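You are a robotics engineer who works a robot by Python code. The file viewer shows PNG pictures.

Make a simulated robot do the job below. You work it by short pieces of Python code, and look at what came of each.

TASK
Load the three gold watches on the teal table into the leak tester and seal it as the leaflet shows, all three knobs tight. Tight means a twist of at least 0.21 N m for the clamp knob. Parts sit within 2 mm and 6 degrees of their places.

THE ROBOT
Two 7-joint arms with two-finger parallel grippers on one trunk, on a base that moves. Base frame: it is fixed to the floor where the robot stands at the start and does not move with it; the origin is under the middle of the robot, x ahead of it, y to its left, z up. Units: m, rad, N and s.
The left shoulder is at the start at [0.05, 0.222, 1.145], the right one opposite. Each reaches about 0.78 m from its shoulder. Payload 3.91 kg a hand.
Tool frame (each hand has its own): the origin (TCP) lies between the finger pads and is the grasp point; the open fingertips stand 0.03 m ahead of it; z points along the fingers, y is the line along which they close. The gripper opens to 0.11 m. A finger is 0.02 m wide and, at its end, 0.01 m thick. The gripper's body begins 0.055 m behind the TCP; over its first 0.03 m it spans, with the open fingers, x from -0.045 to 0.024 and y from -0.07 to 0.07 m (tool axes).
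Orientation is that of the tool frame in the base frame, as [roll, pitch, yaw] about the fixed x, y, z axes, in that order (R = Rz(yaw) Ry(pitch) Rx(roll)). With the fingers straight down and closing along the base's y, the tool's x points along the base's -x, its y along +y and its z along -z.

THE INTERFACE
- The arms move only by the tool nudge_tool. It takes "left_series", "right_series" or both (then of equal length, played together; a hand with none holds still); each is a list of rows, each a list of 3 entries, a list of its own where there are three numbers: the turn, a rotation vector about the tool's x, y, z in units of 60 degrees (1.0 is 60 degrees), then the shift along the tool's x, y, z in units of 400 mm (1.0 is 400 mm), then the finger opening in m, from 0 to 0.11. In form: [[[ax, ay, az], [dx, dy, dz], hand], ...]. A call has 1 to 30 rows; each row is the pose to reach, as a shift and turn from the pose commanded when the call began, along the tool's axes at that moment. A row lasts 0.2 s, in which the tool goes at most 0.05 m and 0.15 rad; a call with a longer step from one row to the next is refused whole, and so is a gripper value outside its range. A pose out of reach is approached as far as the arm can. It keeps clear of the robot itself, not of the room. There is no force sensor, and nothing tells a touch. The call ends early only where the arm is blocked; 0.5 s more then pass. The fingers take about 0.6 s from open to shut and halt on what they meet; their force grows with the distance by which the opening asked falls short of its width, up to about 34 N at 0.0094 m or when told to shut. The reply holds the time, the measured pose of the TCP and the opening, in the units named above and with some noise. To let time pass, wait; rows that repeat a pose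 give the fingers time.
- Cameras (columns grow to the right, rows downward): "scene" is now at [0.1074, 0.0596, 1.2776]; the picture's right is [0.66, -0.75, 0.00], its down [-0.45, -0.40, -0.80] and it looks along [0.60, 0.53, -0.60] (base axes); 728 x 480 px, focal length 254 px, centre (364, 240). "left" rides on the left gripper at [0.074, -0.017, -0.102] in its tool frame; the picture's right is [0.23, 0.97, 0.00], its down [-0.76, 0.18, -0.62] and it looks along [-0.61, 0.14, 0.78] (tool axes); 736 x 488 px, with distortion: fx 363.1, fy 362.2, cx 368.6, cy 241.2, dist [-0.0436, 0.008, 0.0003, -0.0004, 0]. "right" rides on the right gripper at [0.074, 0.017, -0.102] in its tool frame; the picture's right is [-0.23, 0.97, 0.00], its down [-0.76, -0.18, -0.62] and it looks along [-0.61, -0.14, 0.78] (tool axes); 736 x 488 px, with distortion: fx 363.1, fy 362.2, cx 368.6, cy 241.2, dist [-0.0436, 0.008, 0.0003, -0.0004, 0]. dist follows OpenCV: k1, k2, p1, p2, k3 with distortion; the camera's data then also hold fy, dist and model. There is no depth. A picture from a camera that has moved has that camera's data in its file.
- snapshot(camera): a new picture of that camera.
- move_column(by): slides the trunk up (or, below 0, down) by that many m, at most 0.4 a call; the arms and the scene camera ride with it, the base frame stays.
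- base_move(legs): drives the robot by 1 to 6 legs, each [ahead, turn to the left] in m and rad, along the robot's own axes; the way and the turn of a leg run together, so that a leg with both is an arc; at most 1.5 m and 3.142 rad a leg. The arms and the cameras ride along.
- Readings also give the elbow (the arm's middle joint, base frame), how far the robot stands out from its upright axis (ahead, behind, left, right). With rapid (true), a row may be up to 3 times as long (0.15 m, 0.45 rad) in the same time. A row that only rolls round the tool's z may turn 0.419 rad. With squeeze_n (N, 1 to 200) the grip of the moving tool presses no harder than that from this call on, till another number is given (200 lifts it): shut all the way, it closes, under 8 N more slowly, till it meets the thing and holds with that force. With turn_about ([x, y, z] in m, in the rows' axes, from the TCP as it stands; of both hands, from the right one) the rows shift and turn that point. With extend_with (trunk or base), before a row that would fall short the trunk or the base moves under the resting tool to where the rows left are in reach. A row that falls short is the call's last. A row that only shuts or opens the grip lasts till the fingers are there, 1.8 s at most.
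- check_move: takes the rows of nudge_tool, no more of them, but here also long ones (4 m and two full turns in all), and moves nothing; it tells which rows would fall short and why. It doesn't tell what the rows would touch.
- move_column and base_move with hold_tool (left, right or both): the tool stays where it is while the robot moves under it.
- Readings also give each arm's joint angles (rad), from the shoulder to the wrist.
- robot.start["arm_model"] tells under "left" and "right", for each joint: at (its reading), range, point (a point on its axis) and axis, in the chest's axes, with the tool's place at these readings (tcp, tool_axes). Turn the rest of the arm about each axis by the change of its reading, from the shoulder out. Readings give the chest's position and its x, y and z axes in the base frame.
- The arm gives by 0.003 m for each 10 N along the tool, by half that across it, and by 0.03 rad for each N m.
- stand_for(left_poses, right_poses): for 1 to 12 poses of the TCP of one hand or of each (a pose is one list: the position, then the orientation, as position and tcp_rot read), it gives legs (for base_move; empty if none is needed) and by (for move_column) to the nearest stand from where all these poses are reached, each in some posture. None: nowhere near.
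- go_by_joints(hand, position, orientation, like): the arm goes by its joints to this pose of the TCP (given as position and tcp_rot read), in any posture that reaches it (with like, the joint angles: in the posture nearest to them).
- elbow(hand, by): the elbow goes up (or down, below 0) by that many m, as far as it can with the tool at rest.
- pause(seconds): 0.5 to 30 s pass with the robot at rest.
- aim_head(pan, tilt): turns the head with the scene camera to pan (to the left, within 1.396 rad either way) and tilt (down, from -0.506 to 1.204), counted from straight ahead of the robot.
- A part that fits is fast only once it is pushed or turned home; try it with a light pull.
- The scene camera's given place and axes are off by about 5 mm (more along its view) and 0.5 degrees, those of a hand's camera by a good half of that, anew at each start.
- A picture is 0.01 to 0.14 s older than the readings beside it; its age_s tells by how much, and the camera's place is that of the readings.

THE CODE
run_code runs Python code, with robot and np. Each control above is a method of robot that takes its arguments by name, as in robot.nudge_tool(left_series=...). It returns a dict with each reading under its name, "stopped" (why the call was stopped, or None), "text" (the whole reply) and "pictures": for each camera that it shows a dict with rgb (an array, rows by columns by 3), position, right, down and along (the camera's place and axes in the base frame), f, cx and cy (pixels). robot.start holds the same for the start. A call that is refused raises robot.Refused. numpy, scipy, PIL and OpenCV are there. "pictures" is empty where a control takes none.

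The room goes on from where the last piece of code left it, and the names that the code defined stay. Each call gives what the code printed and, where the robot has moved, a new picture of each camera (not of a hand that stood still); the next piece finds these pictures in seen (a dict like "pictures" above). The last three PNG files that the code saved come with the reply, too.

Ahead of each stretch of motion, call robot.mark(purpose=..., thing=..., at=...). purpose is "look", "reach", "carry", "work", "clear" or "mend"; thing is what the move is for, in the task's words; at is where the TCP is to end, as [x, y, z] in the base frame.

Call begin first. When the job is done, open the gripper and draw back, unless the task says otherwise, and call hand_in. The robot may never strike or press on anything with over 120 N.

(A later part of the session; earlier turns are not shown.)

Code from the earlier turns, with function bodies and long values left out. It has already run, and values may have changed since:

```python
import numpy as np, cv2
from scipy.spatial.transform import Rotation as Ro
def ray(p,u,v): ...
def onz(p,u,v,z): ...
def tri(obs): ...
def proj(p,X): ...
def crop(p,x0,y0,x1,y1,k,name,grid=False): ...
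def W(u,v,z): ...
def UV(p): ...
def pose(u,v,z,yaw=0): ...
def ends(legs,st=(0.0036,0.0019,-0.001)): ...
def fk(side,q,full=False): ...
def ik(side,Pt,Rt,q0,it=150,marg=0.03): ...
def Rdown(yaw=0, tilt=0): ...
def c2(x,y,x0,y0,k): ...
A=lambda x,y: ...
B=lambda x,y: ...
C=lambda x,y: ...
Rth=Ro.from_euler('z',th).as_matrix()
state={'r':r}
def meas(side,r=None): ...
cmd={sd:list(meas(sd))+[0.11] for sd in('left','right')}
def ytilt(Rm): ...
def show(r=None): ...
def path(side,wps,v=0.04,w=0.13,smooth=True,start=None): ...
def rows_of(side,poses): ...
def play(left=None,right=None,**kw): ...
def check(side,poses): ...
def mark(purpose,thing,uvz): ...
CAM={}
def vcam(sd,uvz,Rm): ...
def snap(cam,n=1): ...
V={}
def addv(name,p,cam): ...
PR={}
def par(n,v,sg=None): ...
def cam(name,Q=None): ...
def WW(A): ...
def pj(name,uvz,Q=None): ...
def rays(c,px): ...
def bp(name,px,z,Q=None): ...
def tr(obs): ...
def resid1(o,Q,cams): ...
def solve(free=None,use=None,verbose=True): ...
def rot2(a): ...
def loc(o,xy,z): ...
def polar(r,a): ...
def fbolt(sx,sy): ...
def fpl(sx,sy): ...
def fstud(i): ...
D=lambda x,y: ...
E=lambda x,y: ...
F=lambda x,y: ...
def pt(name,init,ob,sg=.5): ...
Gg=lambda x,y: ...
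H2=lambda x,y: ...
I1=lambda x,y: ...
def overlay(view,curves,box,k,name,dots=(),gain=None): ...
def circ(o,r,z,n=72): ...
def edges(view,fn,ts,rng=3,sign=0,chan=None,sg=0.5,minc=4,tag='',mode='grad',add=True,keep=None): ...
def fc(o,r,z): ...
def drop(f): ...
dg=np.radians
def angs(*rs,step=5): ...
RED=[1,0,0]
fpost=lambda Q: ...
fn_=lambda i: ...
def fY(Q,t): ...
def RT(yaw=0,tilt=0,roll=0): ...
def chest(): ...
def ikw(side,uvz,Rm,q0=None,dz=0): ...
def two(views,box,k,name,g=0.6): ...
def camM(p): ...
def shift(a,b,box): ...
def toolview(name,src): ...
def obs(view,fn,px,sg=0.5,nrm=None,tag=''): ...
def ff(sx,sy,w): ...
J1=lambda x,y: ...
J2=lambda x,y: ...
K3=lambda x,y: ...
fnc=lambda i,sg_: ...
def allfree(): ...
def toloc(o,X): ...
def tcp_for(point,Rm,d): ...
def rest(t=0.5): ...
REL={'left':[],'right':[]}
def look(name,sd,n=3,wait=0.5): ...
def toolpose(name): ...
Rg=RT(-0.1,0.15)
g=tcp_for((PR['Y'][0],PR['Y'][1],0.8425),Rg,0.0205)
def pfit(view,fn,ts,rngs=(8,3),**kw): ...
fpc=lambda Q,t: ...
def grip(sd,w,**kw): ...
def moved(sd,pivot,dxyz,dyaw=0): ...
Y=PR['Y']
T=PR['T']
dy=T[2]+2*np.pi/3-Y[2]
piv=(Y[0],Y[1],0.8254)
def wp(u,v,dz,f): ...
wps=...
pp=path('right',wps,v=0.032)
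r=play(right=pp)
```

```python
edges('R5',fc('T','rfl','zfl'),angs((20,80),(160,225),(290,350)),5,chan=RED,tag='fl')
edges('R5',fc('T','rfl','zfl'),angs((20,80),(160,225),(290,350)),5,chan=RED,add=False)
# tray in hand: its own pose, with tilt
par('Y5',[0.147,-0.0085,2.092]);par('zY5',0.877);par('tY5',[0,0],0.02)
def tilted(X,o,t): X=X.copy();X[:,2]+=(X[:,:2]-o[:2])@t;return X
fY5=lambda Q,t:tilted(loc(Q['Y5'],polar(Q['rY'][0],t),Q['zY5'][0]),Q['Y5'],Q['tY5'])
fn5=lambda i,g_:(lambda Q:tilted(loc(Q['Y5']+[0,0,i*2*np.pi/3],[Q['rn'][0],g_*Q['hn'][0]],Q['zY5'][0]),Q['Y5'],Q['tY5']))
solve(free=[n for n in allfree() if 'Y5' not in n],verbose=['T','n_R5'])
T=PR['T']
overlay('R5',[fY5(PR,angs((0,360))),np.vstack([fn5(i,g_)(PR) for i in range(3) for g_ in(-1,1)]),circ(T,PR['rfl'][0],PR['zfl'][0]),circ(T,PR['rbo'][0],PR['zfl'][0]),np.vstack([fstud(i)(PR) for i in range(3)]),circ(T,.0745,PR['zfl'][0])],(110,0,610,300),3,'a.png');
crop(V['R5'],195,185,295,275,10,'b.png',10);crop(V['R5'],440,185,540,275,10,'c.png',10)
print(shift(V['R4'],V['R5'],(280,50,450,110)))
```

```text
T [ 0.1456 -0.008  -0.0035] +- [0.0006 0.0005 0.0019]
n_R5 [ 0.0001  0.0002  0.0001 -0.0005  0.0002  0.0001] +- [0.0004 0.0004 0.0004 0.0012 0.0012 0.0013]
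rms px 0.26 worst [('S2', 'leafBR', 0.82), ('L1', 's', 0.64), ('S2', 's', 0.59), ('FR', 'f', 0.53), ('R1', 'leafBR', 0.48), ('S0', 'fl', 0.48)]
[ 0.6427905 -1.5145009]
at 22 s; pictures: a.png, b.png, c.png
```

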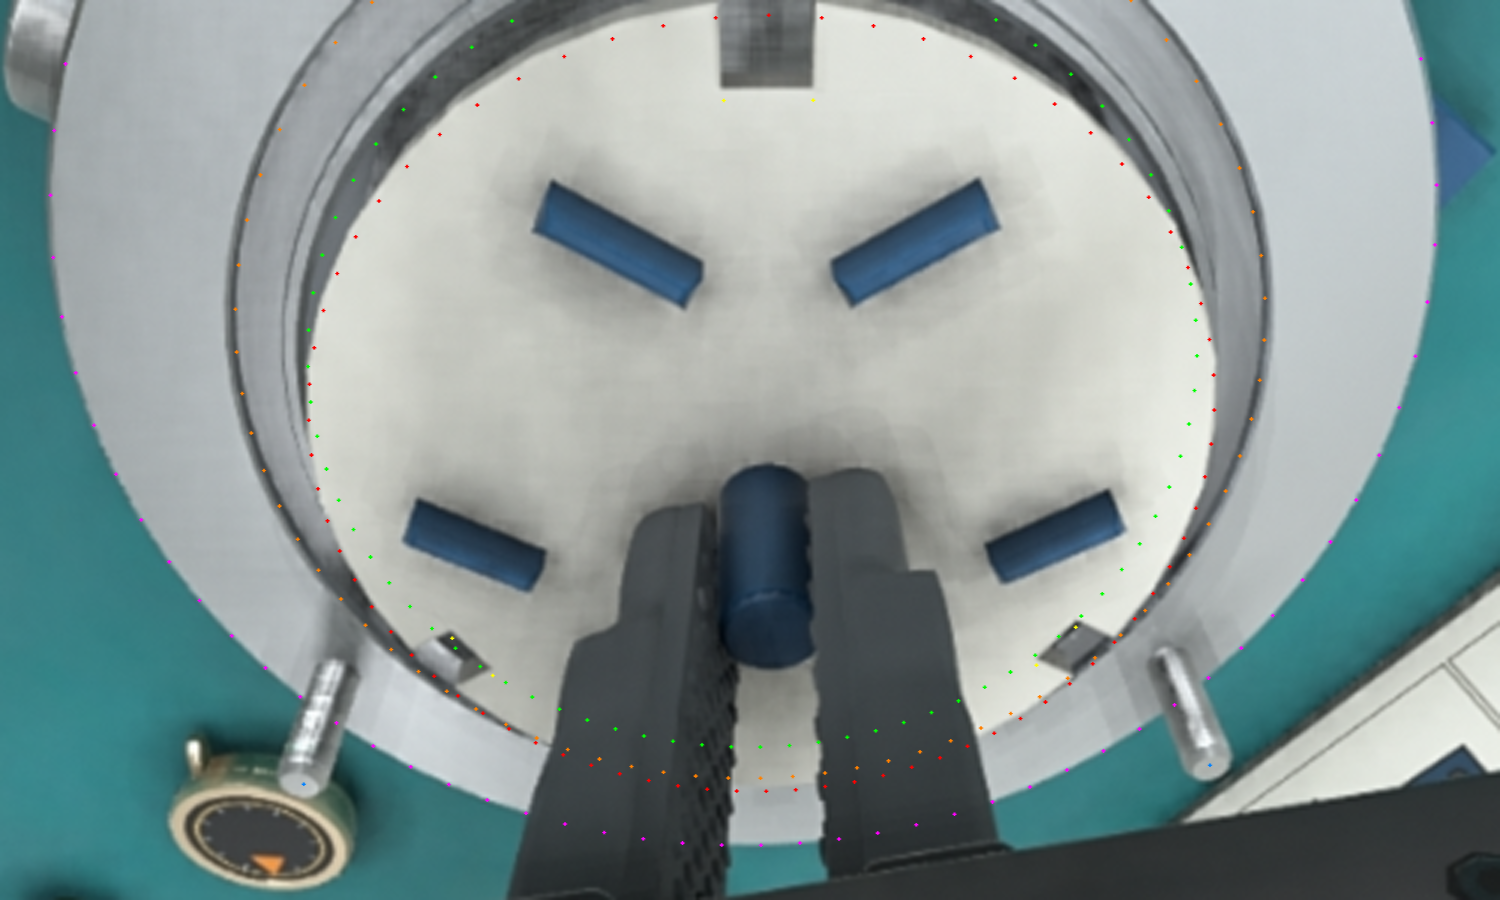

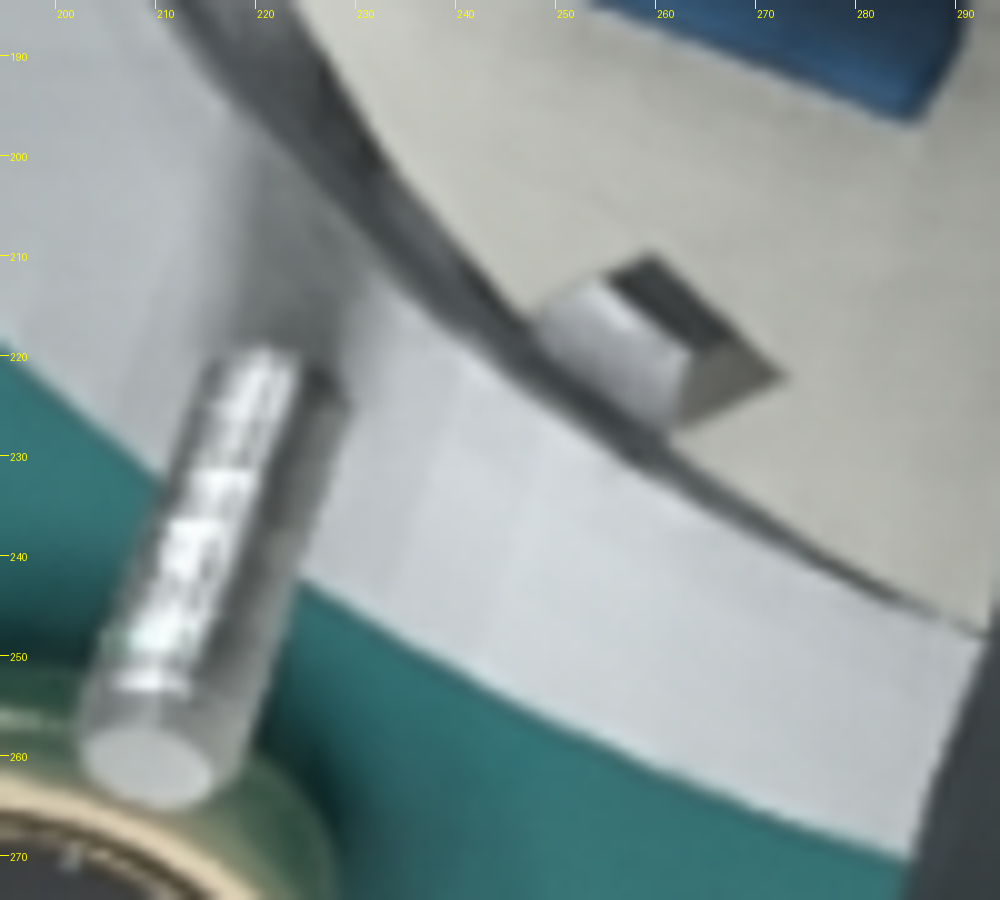

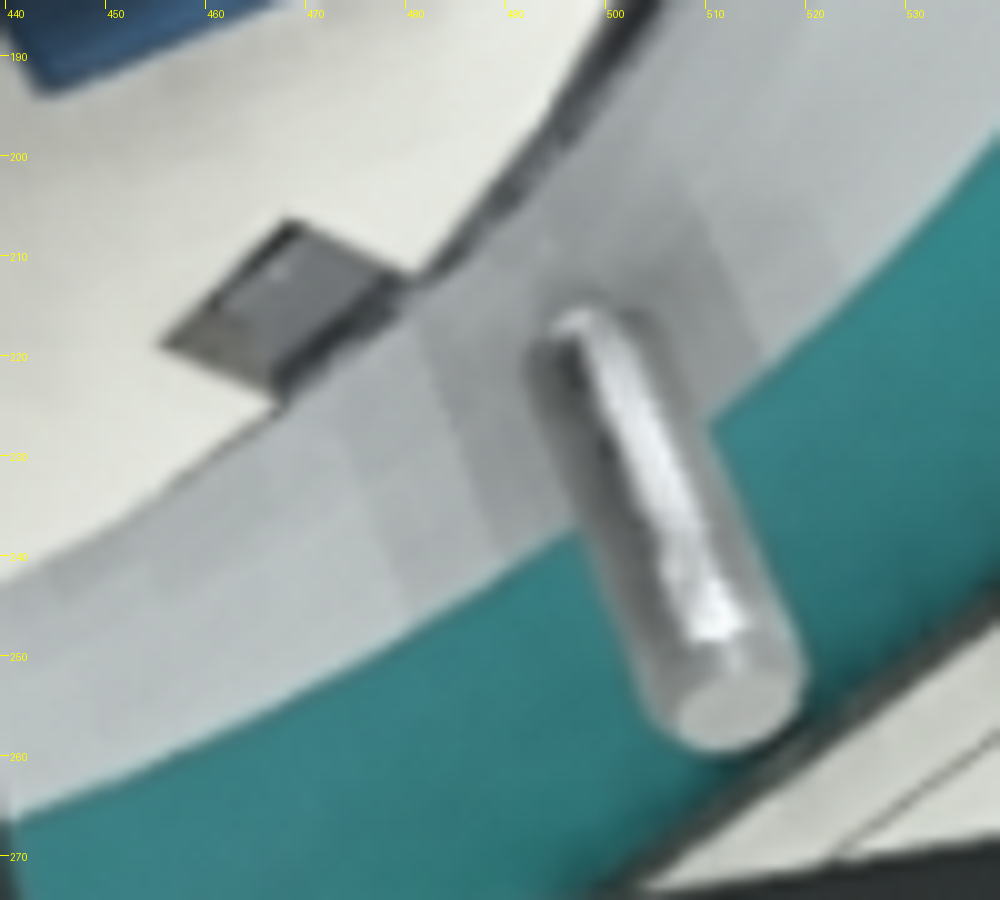

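```python
a5=lambda x,y:c2(x,y,110,0,3);b5=lambda x,y:c2(x,y,195,185,10);c5=lambda x,y:c2(x,y,440,185,10)
for (i,g_),p in zip([(0,1),(0,-1),(1,-1),(1,1),(2,1),(2,-1)],[a5(721,88),a5(813,87),b5(652,248),b5(792,377),c5(289,215),c5(156,346)]): obs('R5',fn5(i,g_),p,tag='n')
obs('R5',fstud(2),b5(148,768),tag='s');obs('R5',fstud(0),c5(733,713),tag='s')
solve(free=allfree(),verbose=[])
edges('R5',fY5,angs((15,105),(255,345)),2,chan=RED,tag='Y5')
solve(free=allfree(),verbose=['T','Y5','zY5','tY5','zfl','zfo','stud','m_right','n_R5'])
print(toolpose('R5')[0])
```

```text
m_right [ 0.0005  0.0011 -0.0015 -0.0008 -0.0006  0.0003] +- [0.0005 0.0006 0.0007 0.0017 0.0016 0.0013]
T [ 0.1455 -0.008  -0.0044] +- [0.0006 0.0005 0.0018]
stud [0.0864 0.8914] +- [0.0002 0.0009]
zfl [0.8652] +- [0.0009]
zfo [0.8312] +- [0.001]
n_R5 [ 0.0001  0.0001  0.0002 -0.0003  0.0003 -0.0008] +- [0.0004 0.0004 0.0004 0.0012 0.0012 0.0011]
Y5 [ 0.1463 -0.0075  2.0944] +- [0.0006 0.0005 0.0025]
zY5 [0.8764] +- [0.0009]
tY5 [0.0012 0.0018] +- [0.0038 0.0051]
rms px 0.26 worst [('S2', 'leafBR', 0.82), ('S2', 's', 0.64), ('S2', 's', 0.55), ('R1', 's', 0.54), ('S0', 's', 0.54), ('L1', 's', 0.51)]
[ 0.14426547 -0.00580962  0.91409268]
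at 22 s; pictures: none, as the robot has not moved
```

```python
Y5=PR['Y5'];T=PR['T'];piv=(Y5[0],Y5[1],0.876);d=T[:2]-Y5[:2];dy=T[2]+2*np.pi/3-Y5[2]
wps=[(*moved('right',piv,(*d,-0.006),dy),0),(*moved('right',piv,(*d,-0.0422),dy),0)]
mark('carry','the watch tray',wps[-1][0])
r=play(right=path('right',wps,v=0.007));look('R6','right');show()
print(shift(V['R5'],V['R6'],(280,50,450,110)),shift(V['R5'],V['R6'],(240,160,290,200)),shift(V['R5'],V['R6'],(440,160,490,200)))
crop(V['R6'],170,0,560,290,4,'a.png')
```

```text
R6 cam offset [ 0.0723  0.0184 -0.1027] [-0.0001  0.0029 -0.0007]
left uvz [-0.0515  0.2417  1.1495] yaw,tilt,roll [0.124 0.001 0.001] w 0.1101 err mm [-0.4 -0.1 -0.1] rot [0. 0. 0.] q [0.274, 2.114, 0.668, 2.492, -0.501, 1.611, -2.075]
right uvz [ 0.1434 -0.0073  0.8741] yaw,tilt,roll [-0.818  0.152  0.002] w 0.0127 err mm [ 0.8 -1.4  1.5] rot [-0.    -0.003 -0.   ] q [1.567, 0.335, -1.869, 2.049, -1.784, 1.442, -0.449]
t 24.3 stopped None chest z 1.1474
[ 0.2719405 -0.5848867] [-0.8551932  -0.03162833] [0.54226506 0.13608184]
at 24 s; pictures: scene, right, a.png
```

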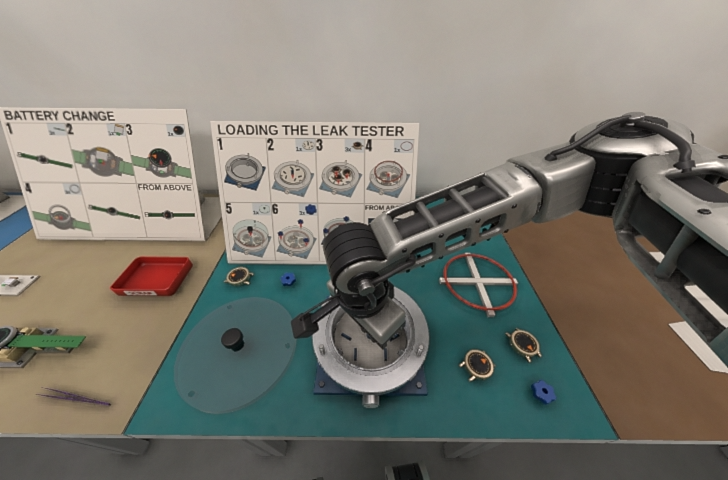

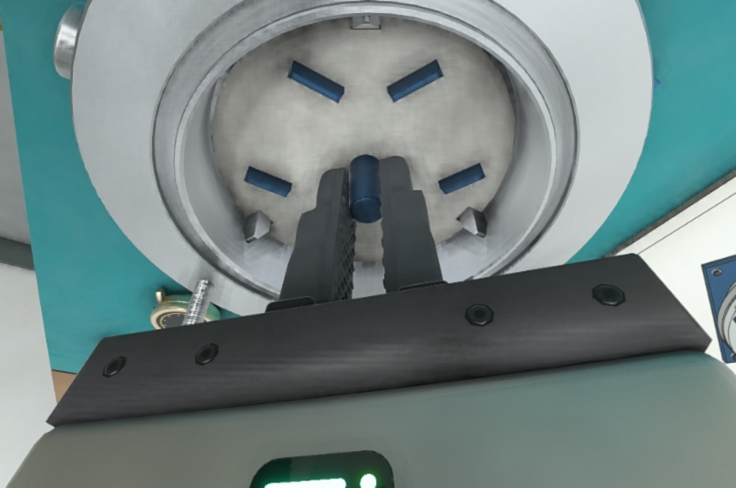

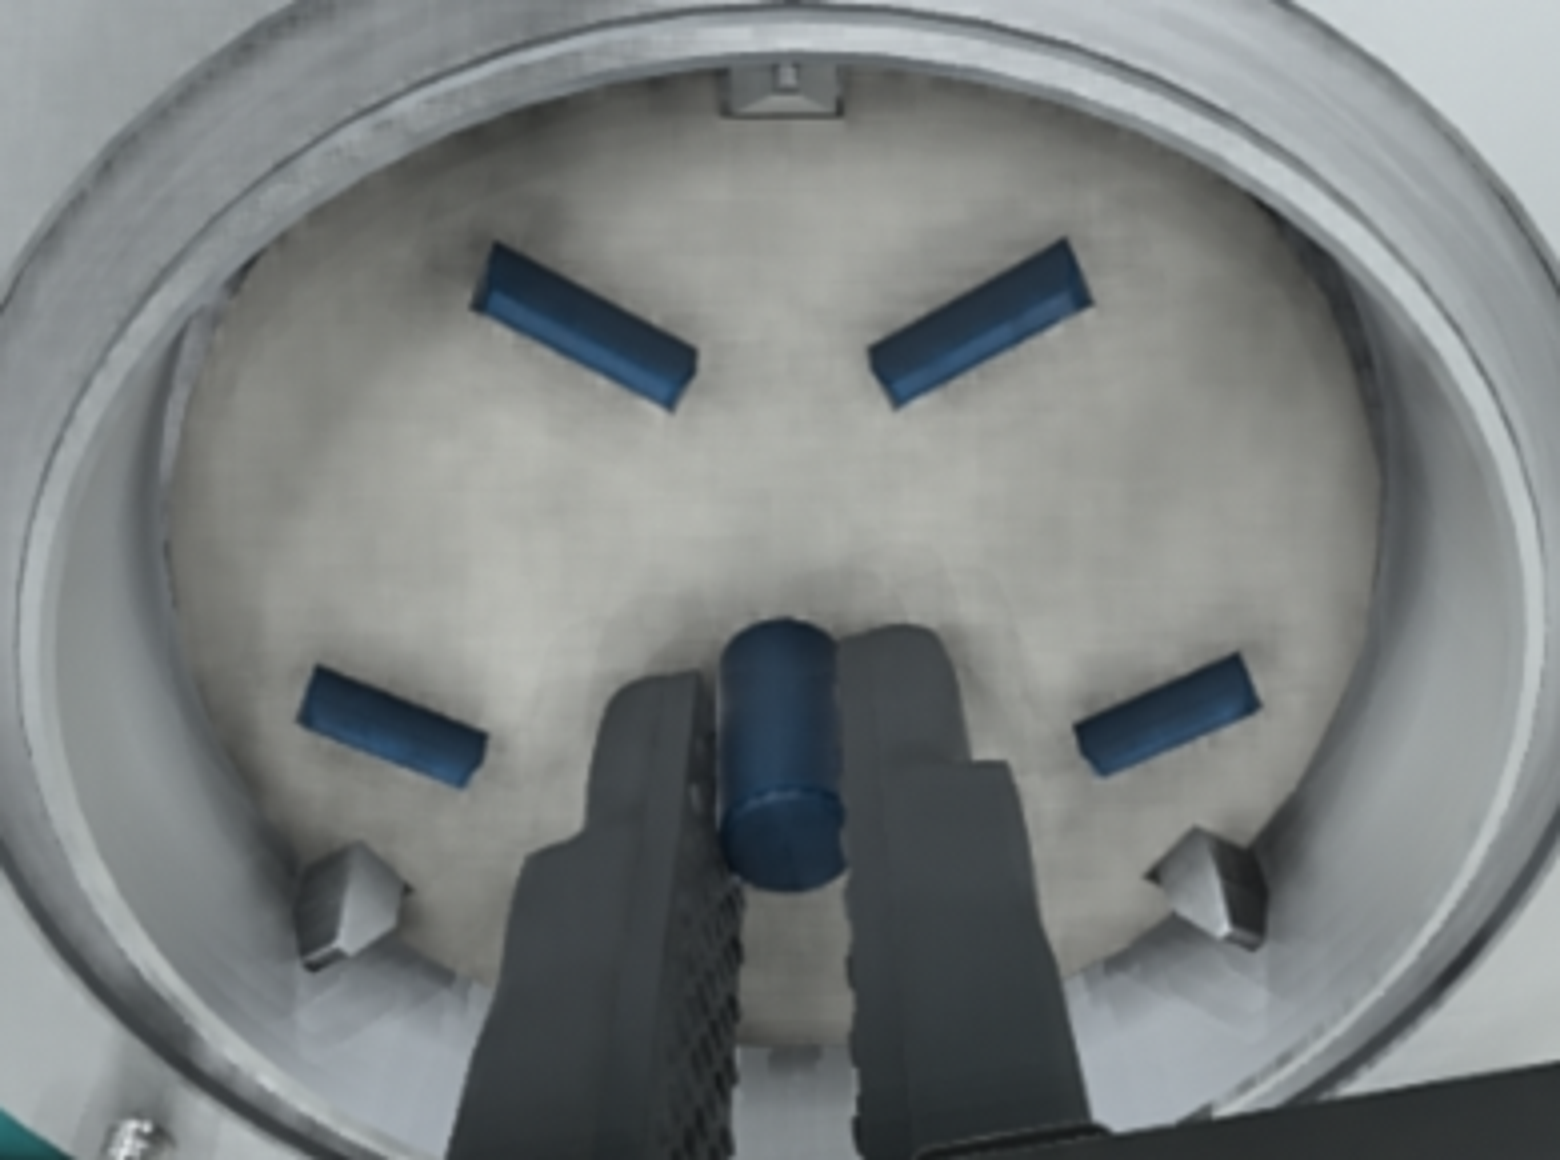

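```python
edges('R6',fc('T','rfl','zfl'),angs((35,85),(160,220)),5,chan=RED,tag='fl')
par('Y6',[0.1455,-0.008,2.09]);par('zY6',0.8352)
fY6=lambda Q,t:loc(Q['Y6'],polar(Q['rY'][0],t),Q['zY6'][0])
fn6=lambda i,g_:(lambda Q:loc(Q['Y6']+[0,0,i*2*np.pi/3],[Q['rn'][0],g_*Q['hn'][0]],Q['zY6'][0]))
a6=lambda x,y:c2(x,y,170,0,4)
for (i,g_),p in zip([(0,1),(0,-1),(1,-1),(1,1),(2,1),(2,-1)],[a6(722,119),a6(845,118),a6(358,840),a6(413,889),a6(1196,826),a6(1145,877)]): obs('R6',fn6(i,g_),p,tag='n')
solve(free=allfree(),verbose=['T','Y6','zY6','zfl','zfo','n_R6'])
T=PR['T']
overlay('R6',[circ(T,PR['rfl'][0],PR['zfl'][0]),circ(T,.065,PR['zfl'][0]),circ(T,.067,PR['zfl'][0]),circ(T,.075,PR['zfl'][0]),circ(T,.075,PR['zfl'][0]-.003),circ(T,.065,PR['zfo'][0])],(130,60,300,300),5,'a.png');
crop(V['R1'],30,60,180,190,8,'b.png',10);crop(V['R5'],100,235,250,335,8,'c.png',10)
```

```text
T [ 0.1457 -0.0084 -0.0042] +- [0.0005 0.0005 0.0018]
zfl [0.8649] +- [0.0008]
zfo [0.8309] +- [0.001]
n_R6 [-0.     -0.0001 -0.0005 -0.0001 -0.0009 -0.001 ] +- [0.0004 0.0004 0.0003 0.0012 0.0012 0.0012]
Y6 [ 0.1462 -0.0092  2.0872] +- [0.0005 0.0005 0.0026]
zY6 [0.8367] +- [0.0009]
rms px 0.27 worst [('S2', 'leafBR', 0.84), ('R6', 'n', 0.7), ('S2', 's', 0.65), ('S2', 's', 0.55), ('S0', 's', 0.53), ('R1', 'leafBR', 0.52)]
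at 24 s; pictures: a.png, b.png, c.png
```

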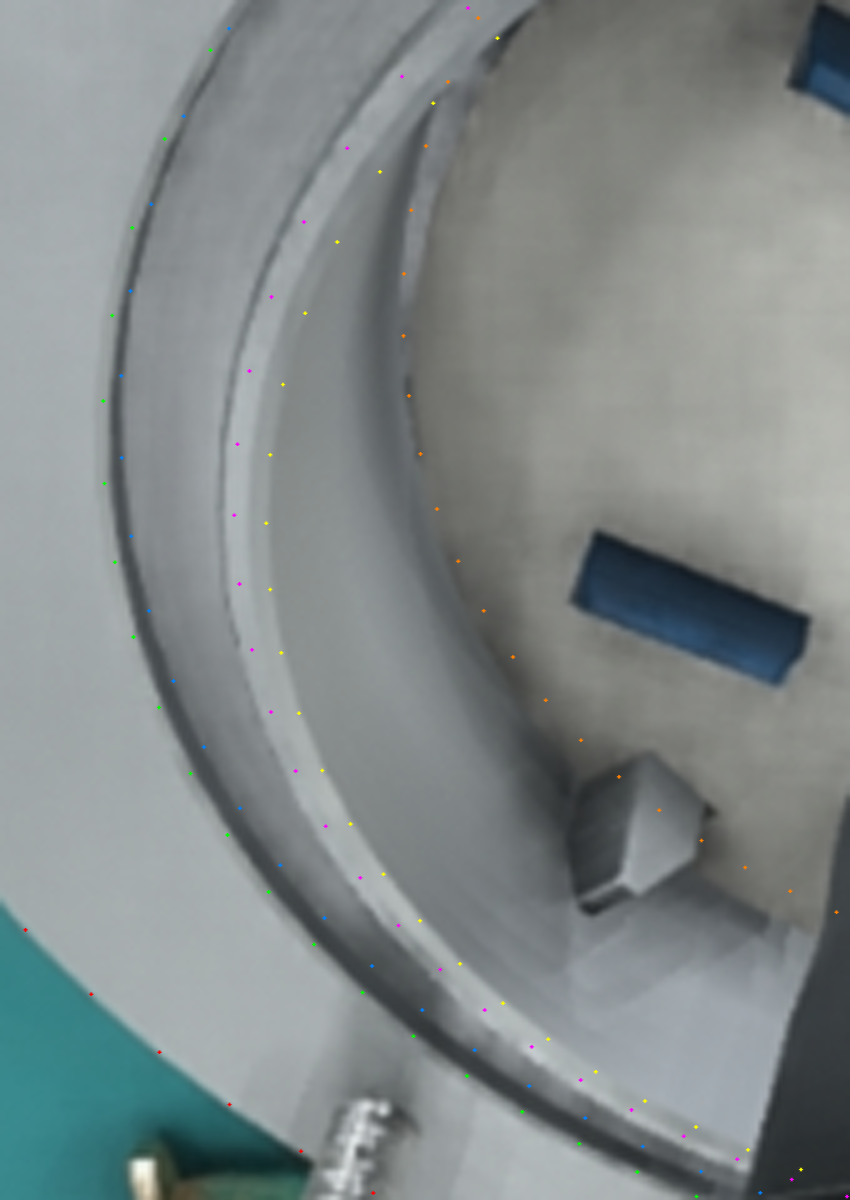

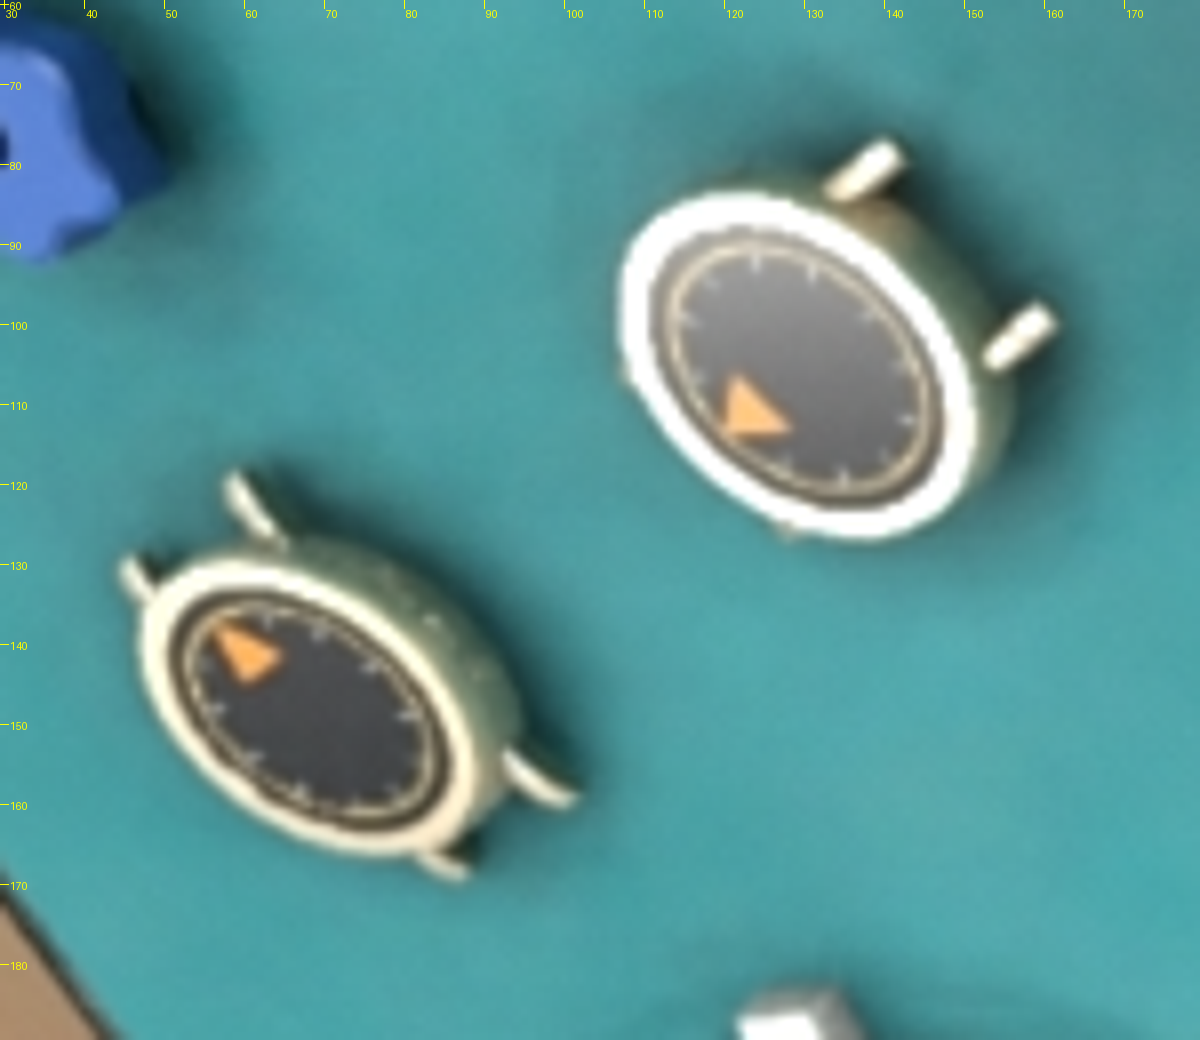

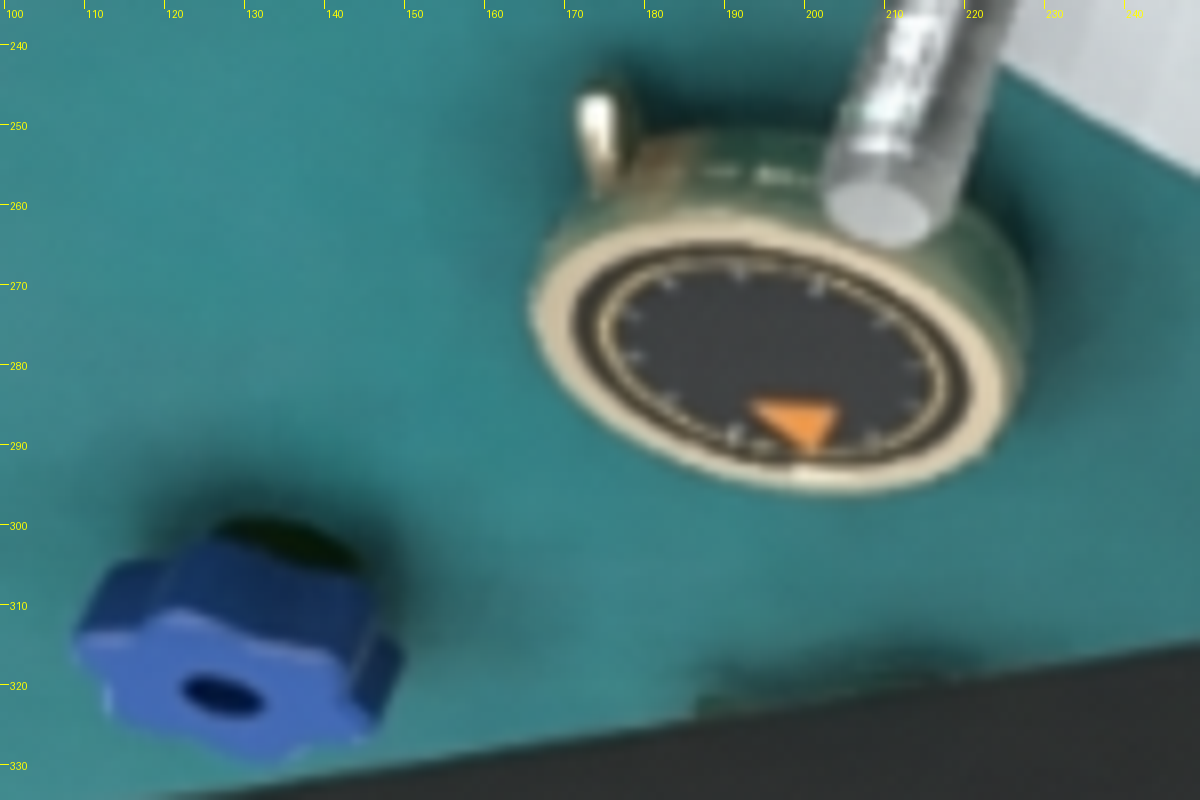

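```python
for z in(.8205,.8214,.822): print(z,toloc(PR['Y'],bp('R4',[c2(660,100,200,0,4)],z)),toloc(PR['Y'],bp('R4',[c2(660,123,200,0,4)],PR['zY'][0])))
b1=lambda x,y:c2(x,y,30,60,8);c5=lambda x,y:c2(x,y,100,235,8)
par('w1',[0.1,-0.185,dg(-50)]);par('w2',[0.136,-0.276,dg(-165)]);par('w3',[0.28,0.27,dg(70)]);par('zw',0.836);par('rw',0.0195);par('lug',[0.025,0.012,0.828]);par('tri',[0.0105,-0.001])
fw=lambda w,z='zw':(lambda Q,t:loc(Q[w],polar(Q['rw'][0],t),Q[z][0]))
ftri=lambda w,z='zw':(lambda Q:loc(Q[w],[Q['tri'][0],0],Q[z][0]+Q['tri'][1]))
flug=lambda w,sx,sy,z='zw':(lambda Q:loc(Q[w],[sx*Q['lug'][0],sy*Q['lug'][1]],Q['lug'][2]-Q['zw'][0]+Q[z][0]))
fwc=lambda w,z='zw':(lambda Q:loc(Q[w],[0,0],Q[z][0]))
def blob(view,px,rad=8,kind='orange'):
    im=V[view]['rgb'].astype(float);x,y=map(int,np.round(px));x0,y0=max(0,x-rad),max(0,y-rad);sub=im[y0:y+rad+1,x0:x+rad+1]
    sc=sub[...,0]-sub[...,2]-0.8*(sub[...,1]-sub[...,2])
    from scipy.ndimage import label
    m=sc>0.45*sc.max();lb,n=label(m);k=lb.ravel()[np.argmax(sc)];m=cv2.dilate((lb==k).astype(np.uint8),np.ones((3,3)))>0
    w=np.clip(sc/np.percentile(sc[lb==k],70),0,1)*m;w[w<0.2]=0;yy,xx=np.mgrid[:sub.shape[0],:sub.shape[1]]
    return np.array([x0+(w*xx).sum()/w.sum(),y0+(w*yy).sum()/w.sum()])
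for v,w,p in[('R1','w1',b1(750,412)),('R1','w2',b1(248,653)),('R5','w1',c5(798,420)),('S3b','w1',B(522,902)),('S3b','w2',B(754,835)),('L1','w3',F(618,973))]:
    q=blob(v,p,7 if v[0]!='S' else 4);print(v,w,np.round(p,1),q.round(1));obs(v,ftri(w),q,.4,tag='tri')
for v,w,p in[('R1','w1',b1(797,366)),('R1','w2',b1(308,708)),('R5','w1',c5(770,355)),('S3b','w1',B(500,917)),('S3b','w2',B(731,808)),('L1','w3',F(587,963)),('S3b','w3',(237.5,273.5))]: obs(v,fwc(w),p,1.,tag='wc')
obs('R5',lambda Q:Q['k1'][None],c5(223,696),tag='k1')
solve(free=[n for n in allfree() if n not in('rw','lug')],verbose=['w1','w2','w3','zw','tri','k1'])
for it in range(2):
    drop(lambda o:o[5]=='we')
    for v,w in[('R1','w1'),('R1','w2'),('R5','w1'),('S3b','w1'),('S3b','w2'),('L1','w3'),('S3b','w3')]: edges(v,fw(w),angs((0,360),step=12),2 if v[0]!='S' else 1.2,chan=RED,tag='we')
    solve(free=[n for n in allfree() if n not in('lug',)],verbose=['w1','w2','w3','zw','tri','rw'] if it else False)
for w in('w1','w2'): print(w,[((sx,sy),pj('R1',flug(w,sx,sy)(PR)).round(0)) for sx in(-1,1) for sy in(-1,1)])
print([np.round(b1(*p),1) for p in[(895,150),(1048,315),(232,478),(128,562),(575,798),(465,872)]],c5(597,97))
crop(V['S3b'],215,255,305,295,12,'a.png',10)
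```

```text
0.8205 [[ 0.05519916 -0.00028524]] [[ 0.05487761 -0.00015657]]
0.8214 [[ 0.05545161 -0.00026163]] [[ 0.05487761 -0.00015657]]
0.822 [[ 0.05561991 -0.00024588]] [[ 0.05487761 -0.00015657]]
R1 w1 [123.2 111. ] [123.1 111.3]
R1 w2 [ 60.5 141.1] [ 60.1 140.9]
R5 w1 [199.2 287. ] [199.5 287.3]
S3b w1 [483.9 359.9] [484.3 359.2]
S3b w2 [530.3 346.5] [530.9 346.5]
L1 w3 [323.1 274.1] [323.4 274.8]
k1 [ 0.0601 -0.2718  0.8379] +- [0.0007 0.0011 0.0011]
w1 [ 0.1002 -0.1879 -1.0646] +- [0.0008 0.0011 0.0608]
w2 [ 0.1368 -0.2807 -2.8118] +- [0.001  0.0017 0.1457]
w3 [0.2809 0.2747 1.5352] +- [0.002  0.0011 0.204 ]
zw [0.8326] +- [0.0014]
tri [0.0102 0.0009] +- [0.0007 0.001 ]
rms px 0.27 worst [('S2', 'leafBR', 0.83), ('R6', 'n', 0.7), ('S2', 's', 0.64), ('R1', 'k1', 0.59), ('S2', 's', 0.54), ('R1', 'leafBR', 0.53)]
w1 [ 0.0986 -0.1877 -0.9695] +- [0.0006 0.0007 0.0254]
w2 [ 0.1374 -0.2821 -2.878 ] +- [0.0007 0.0009 0.0316]
w3 [0.2815 0.2738 1.541 ] +- [0.0009 0.0007 0.0732]
zw [0.8337] +- [0.001]
rw [0.0198] +- [0.0001]
tri [ 0.0108 -0.0002] +- [0.0003 0.0004]
rms px 0.34 worst [('R5', 'wc', 1.45), ('R1', 'wc', 1.08), ('S3b', 'wc', 1.06), ('R1', 'wc', 0.99), ('L1', 'wc', 0.96), ('R1', 'we', 0.94)]
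w1 [((-1, -1), array([[133.,  76.]])), ((-1, 1), array([[154.,  95.]])), ((1, -1), array([[109., 109.]])), ((1, 1), array([[130., 126.]]))]
w2 [((-1, -1), array([[ 96., 162.]])), ((-1, 1), array([[ 81., 169.]])), ((1, -1), array([[ 60., 123.]])), ((1, 1), array([[ 45., 131.]]))]
[array([141.4,  78.2]), array([160.5,  98.9]), array([ 58.5, 119.2]), array([ 45.5, 129.8]), array([101.4, 159.2]), array([ 87.6, 168.5])] (174.125, 246.625)
at 24 s; pictures: a.png
```

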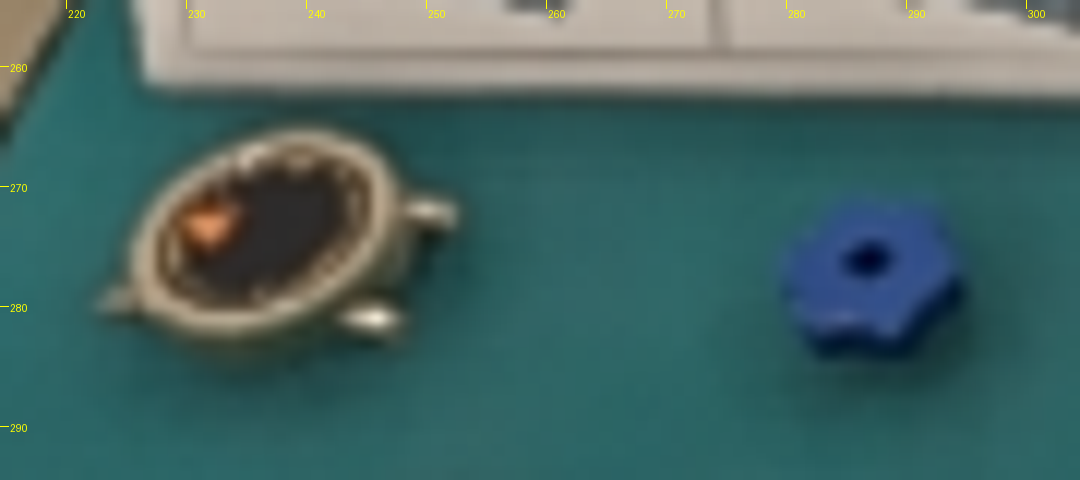

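```python
drop(lambda o:o[5]=='wc')
for w,sx,sy,p in[('w1',-1,-1,b1(895,150)),('w1',-1,1,b1(1048,315)),('w2',1,-1,b1(232,478)),('w2',1,1,b1(128,562)),('w2',-1,-1,b1(575,798)),('w2',-1,1,b1(465,872))]: obs('R1',flug(w,sx,sy),p,.8,tag='lug')
obs('R5',flug('w1',-1,-1),c5(597,97),.8,tag='lug')
for sx,sy,p in[(-1,-1,F(681,945)),(1,-1,F(681,945))][:0]: pass
obs('S3b',ftri('w3'),blob('S3b',(232,273),4),.4,tag='tri')
print([((sx,sy),pj('L1',flug('w3',sx,sy)(PR)).round(0)) for sx in(-1,1) for sy in(-1,1)],[np.round(F(*p),1) for p in[(520,893),(498,945),(682,945),(655,995)]])
solve(free=allfree(),verbose=['w1','w2','w3','zw','tri','rw','lug'])
w=PR['w2'];yaw=w[2]+np.pi/2;print(yaw)
p0=UV(cmd['right'][0]);R0_=cmd['right'][1]
mark('clear','the watch tray',(p0[0],p0[1],p0[2]+0.07))
grip('right',0.03)
tgt=(w[0],w[1],0.885)
wps=[((p0[0],p0[1],p0[2]+0.045),R0_,0.032),((p0[0],p0[1]-0.03,0.945),RT(-0.87,0.13),0.036),((w[0],w[1]+0.10,0.945),RT(yaw+0.15,0.04),0.05),((w[0],w[1]+0.01,0.91),RT(yaw,0),0.056),(tgt,RT(yaw,0),0.056)]
pp=path('right',wps,v=0.035);print(len(pp),check('right',pp))
mark('reach','the first gold watch',tgt)
r=play(right=pp);look('R7','right');show();look('S7','scene',wait=0)
```

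```text
[((-1, -1), array([[300., 272.]])), ((-1, 1), array([[304., 261.]])), ((1, -1), array([[330., 280.]])), ((1, 1), array([[335., 270.]]))] [array([303.5, 258.1]), array([299.1, 268.5]), array([335.9, 268.5]), array([330.5, 278.5])]
w1 [ 0.0988 -0.1872 -1.1387] +- [0.0006 0.0007 0.0151]
w2 [ 0.1373 -0.2816 -2.7724] +- [0.0007 0.0009 0.0148]
w3 [0.2814 0.2739 1.5567] +- [0.0009 0.0007 0.0741]
zw [0.8342] +- [0.001]
rw [0.0201] +- [0.0001]
lug [0.0268 0.0116 0.8237] +- [0.0003 0.0004 0.0011]
tri [ 0.0108 -0.0009] +- [0.0003 0.0004]
rms px 0.37 worst [('R1', 'lug', 1.65), ('R1', 'tri', 1.44), ('R5', 'tri', 1.29), ('R1', 'lug', 1.21), ('R1', 'lug', 1.09), ('R5', 'lug', 1.08)]
-1.2016439699171784
12 every row is in reach
R7 cam offset [ 0.0741  0.0175 -0.1022] [ 0.0006 -0.0024 -0.0029]
left uvz [-0.0511  0.2419  1.1496] yaw,tilt,roll [0.124 0.001 0.001] w 0.1101 err mm [0. 0. 0.] rot [0. 0. 0.] q [0.276, 2.117, 0.672, 2.485, -0.496, 1.616, -2.077]
right uvz [ 0.1371 -0.2827  0.8857] yaw,tilt,roll [-1.205e+00  3.000e-03 -1.000e-03] w 0.0565 err mm [-0.2 -1.1  0.7] rot [-0.003 -0.001 -0.003] q [1.571, 1.508, -1.868, 2.337, -1.784, 1.361, -0.96]
t 28.4 stopped None chest z 1.1464
at 28 s; pictures: scene, right
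```

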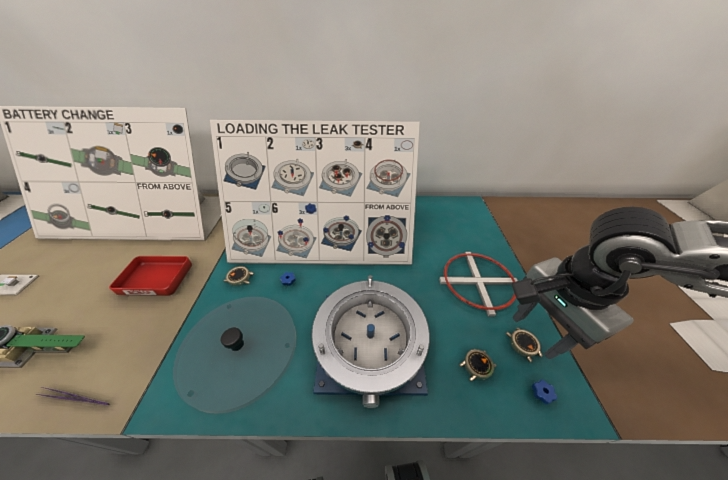

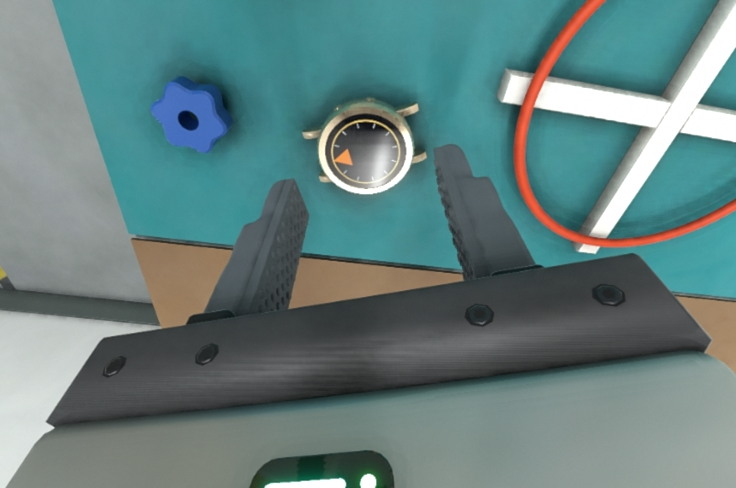

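```python
crop(V['R7'],290,80,440,210,9,'a.png',10)
crop(V['R7'],140,60,250,170,9,'b.png',10)
crop(V['R7'],485,0,736,270,4,'c.png',20)
```

```text
at 28 s; pictures: a.png, b.png, c.png
```

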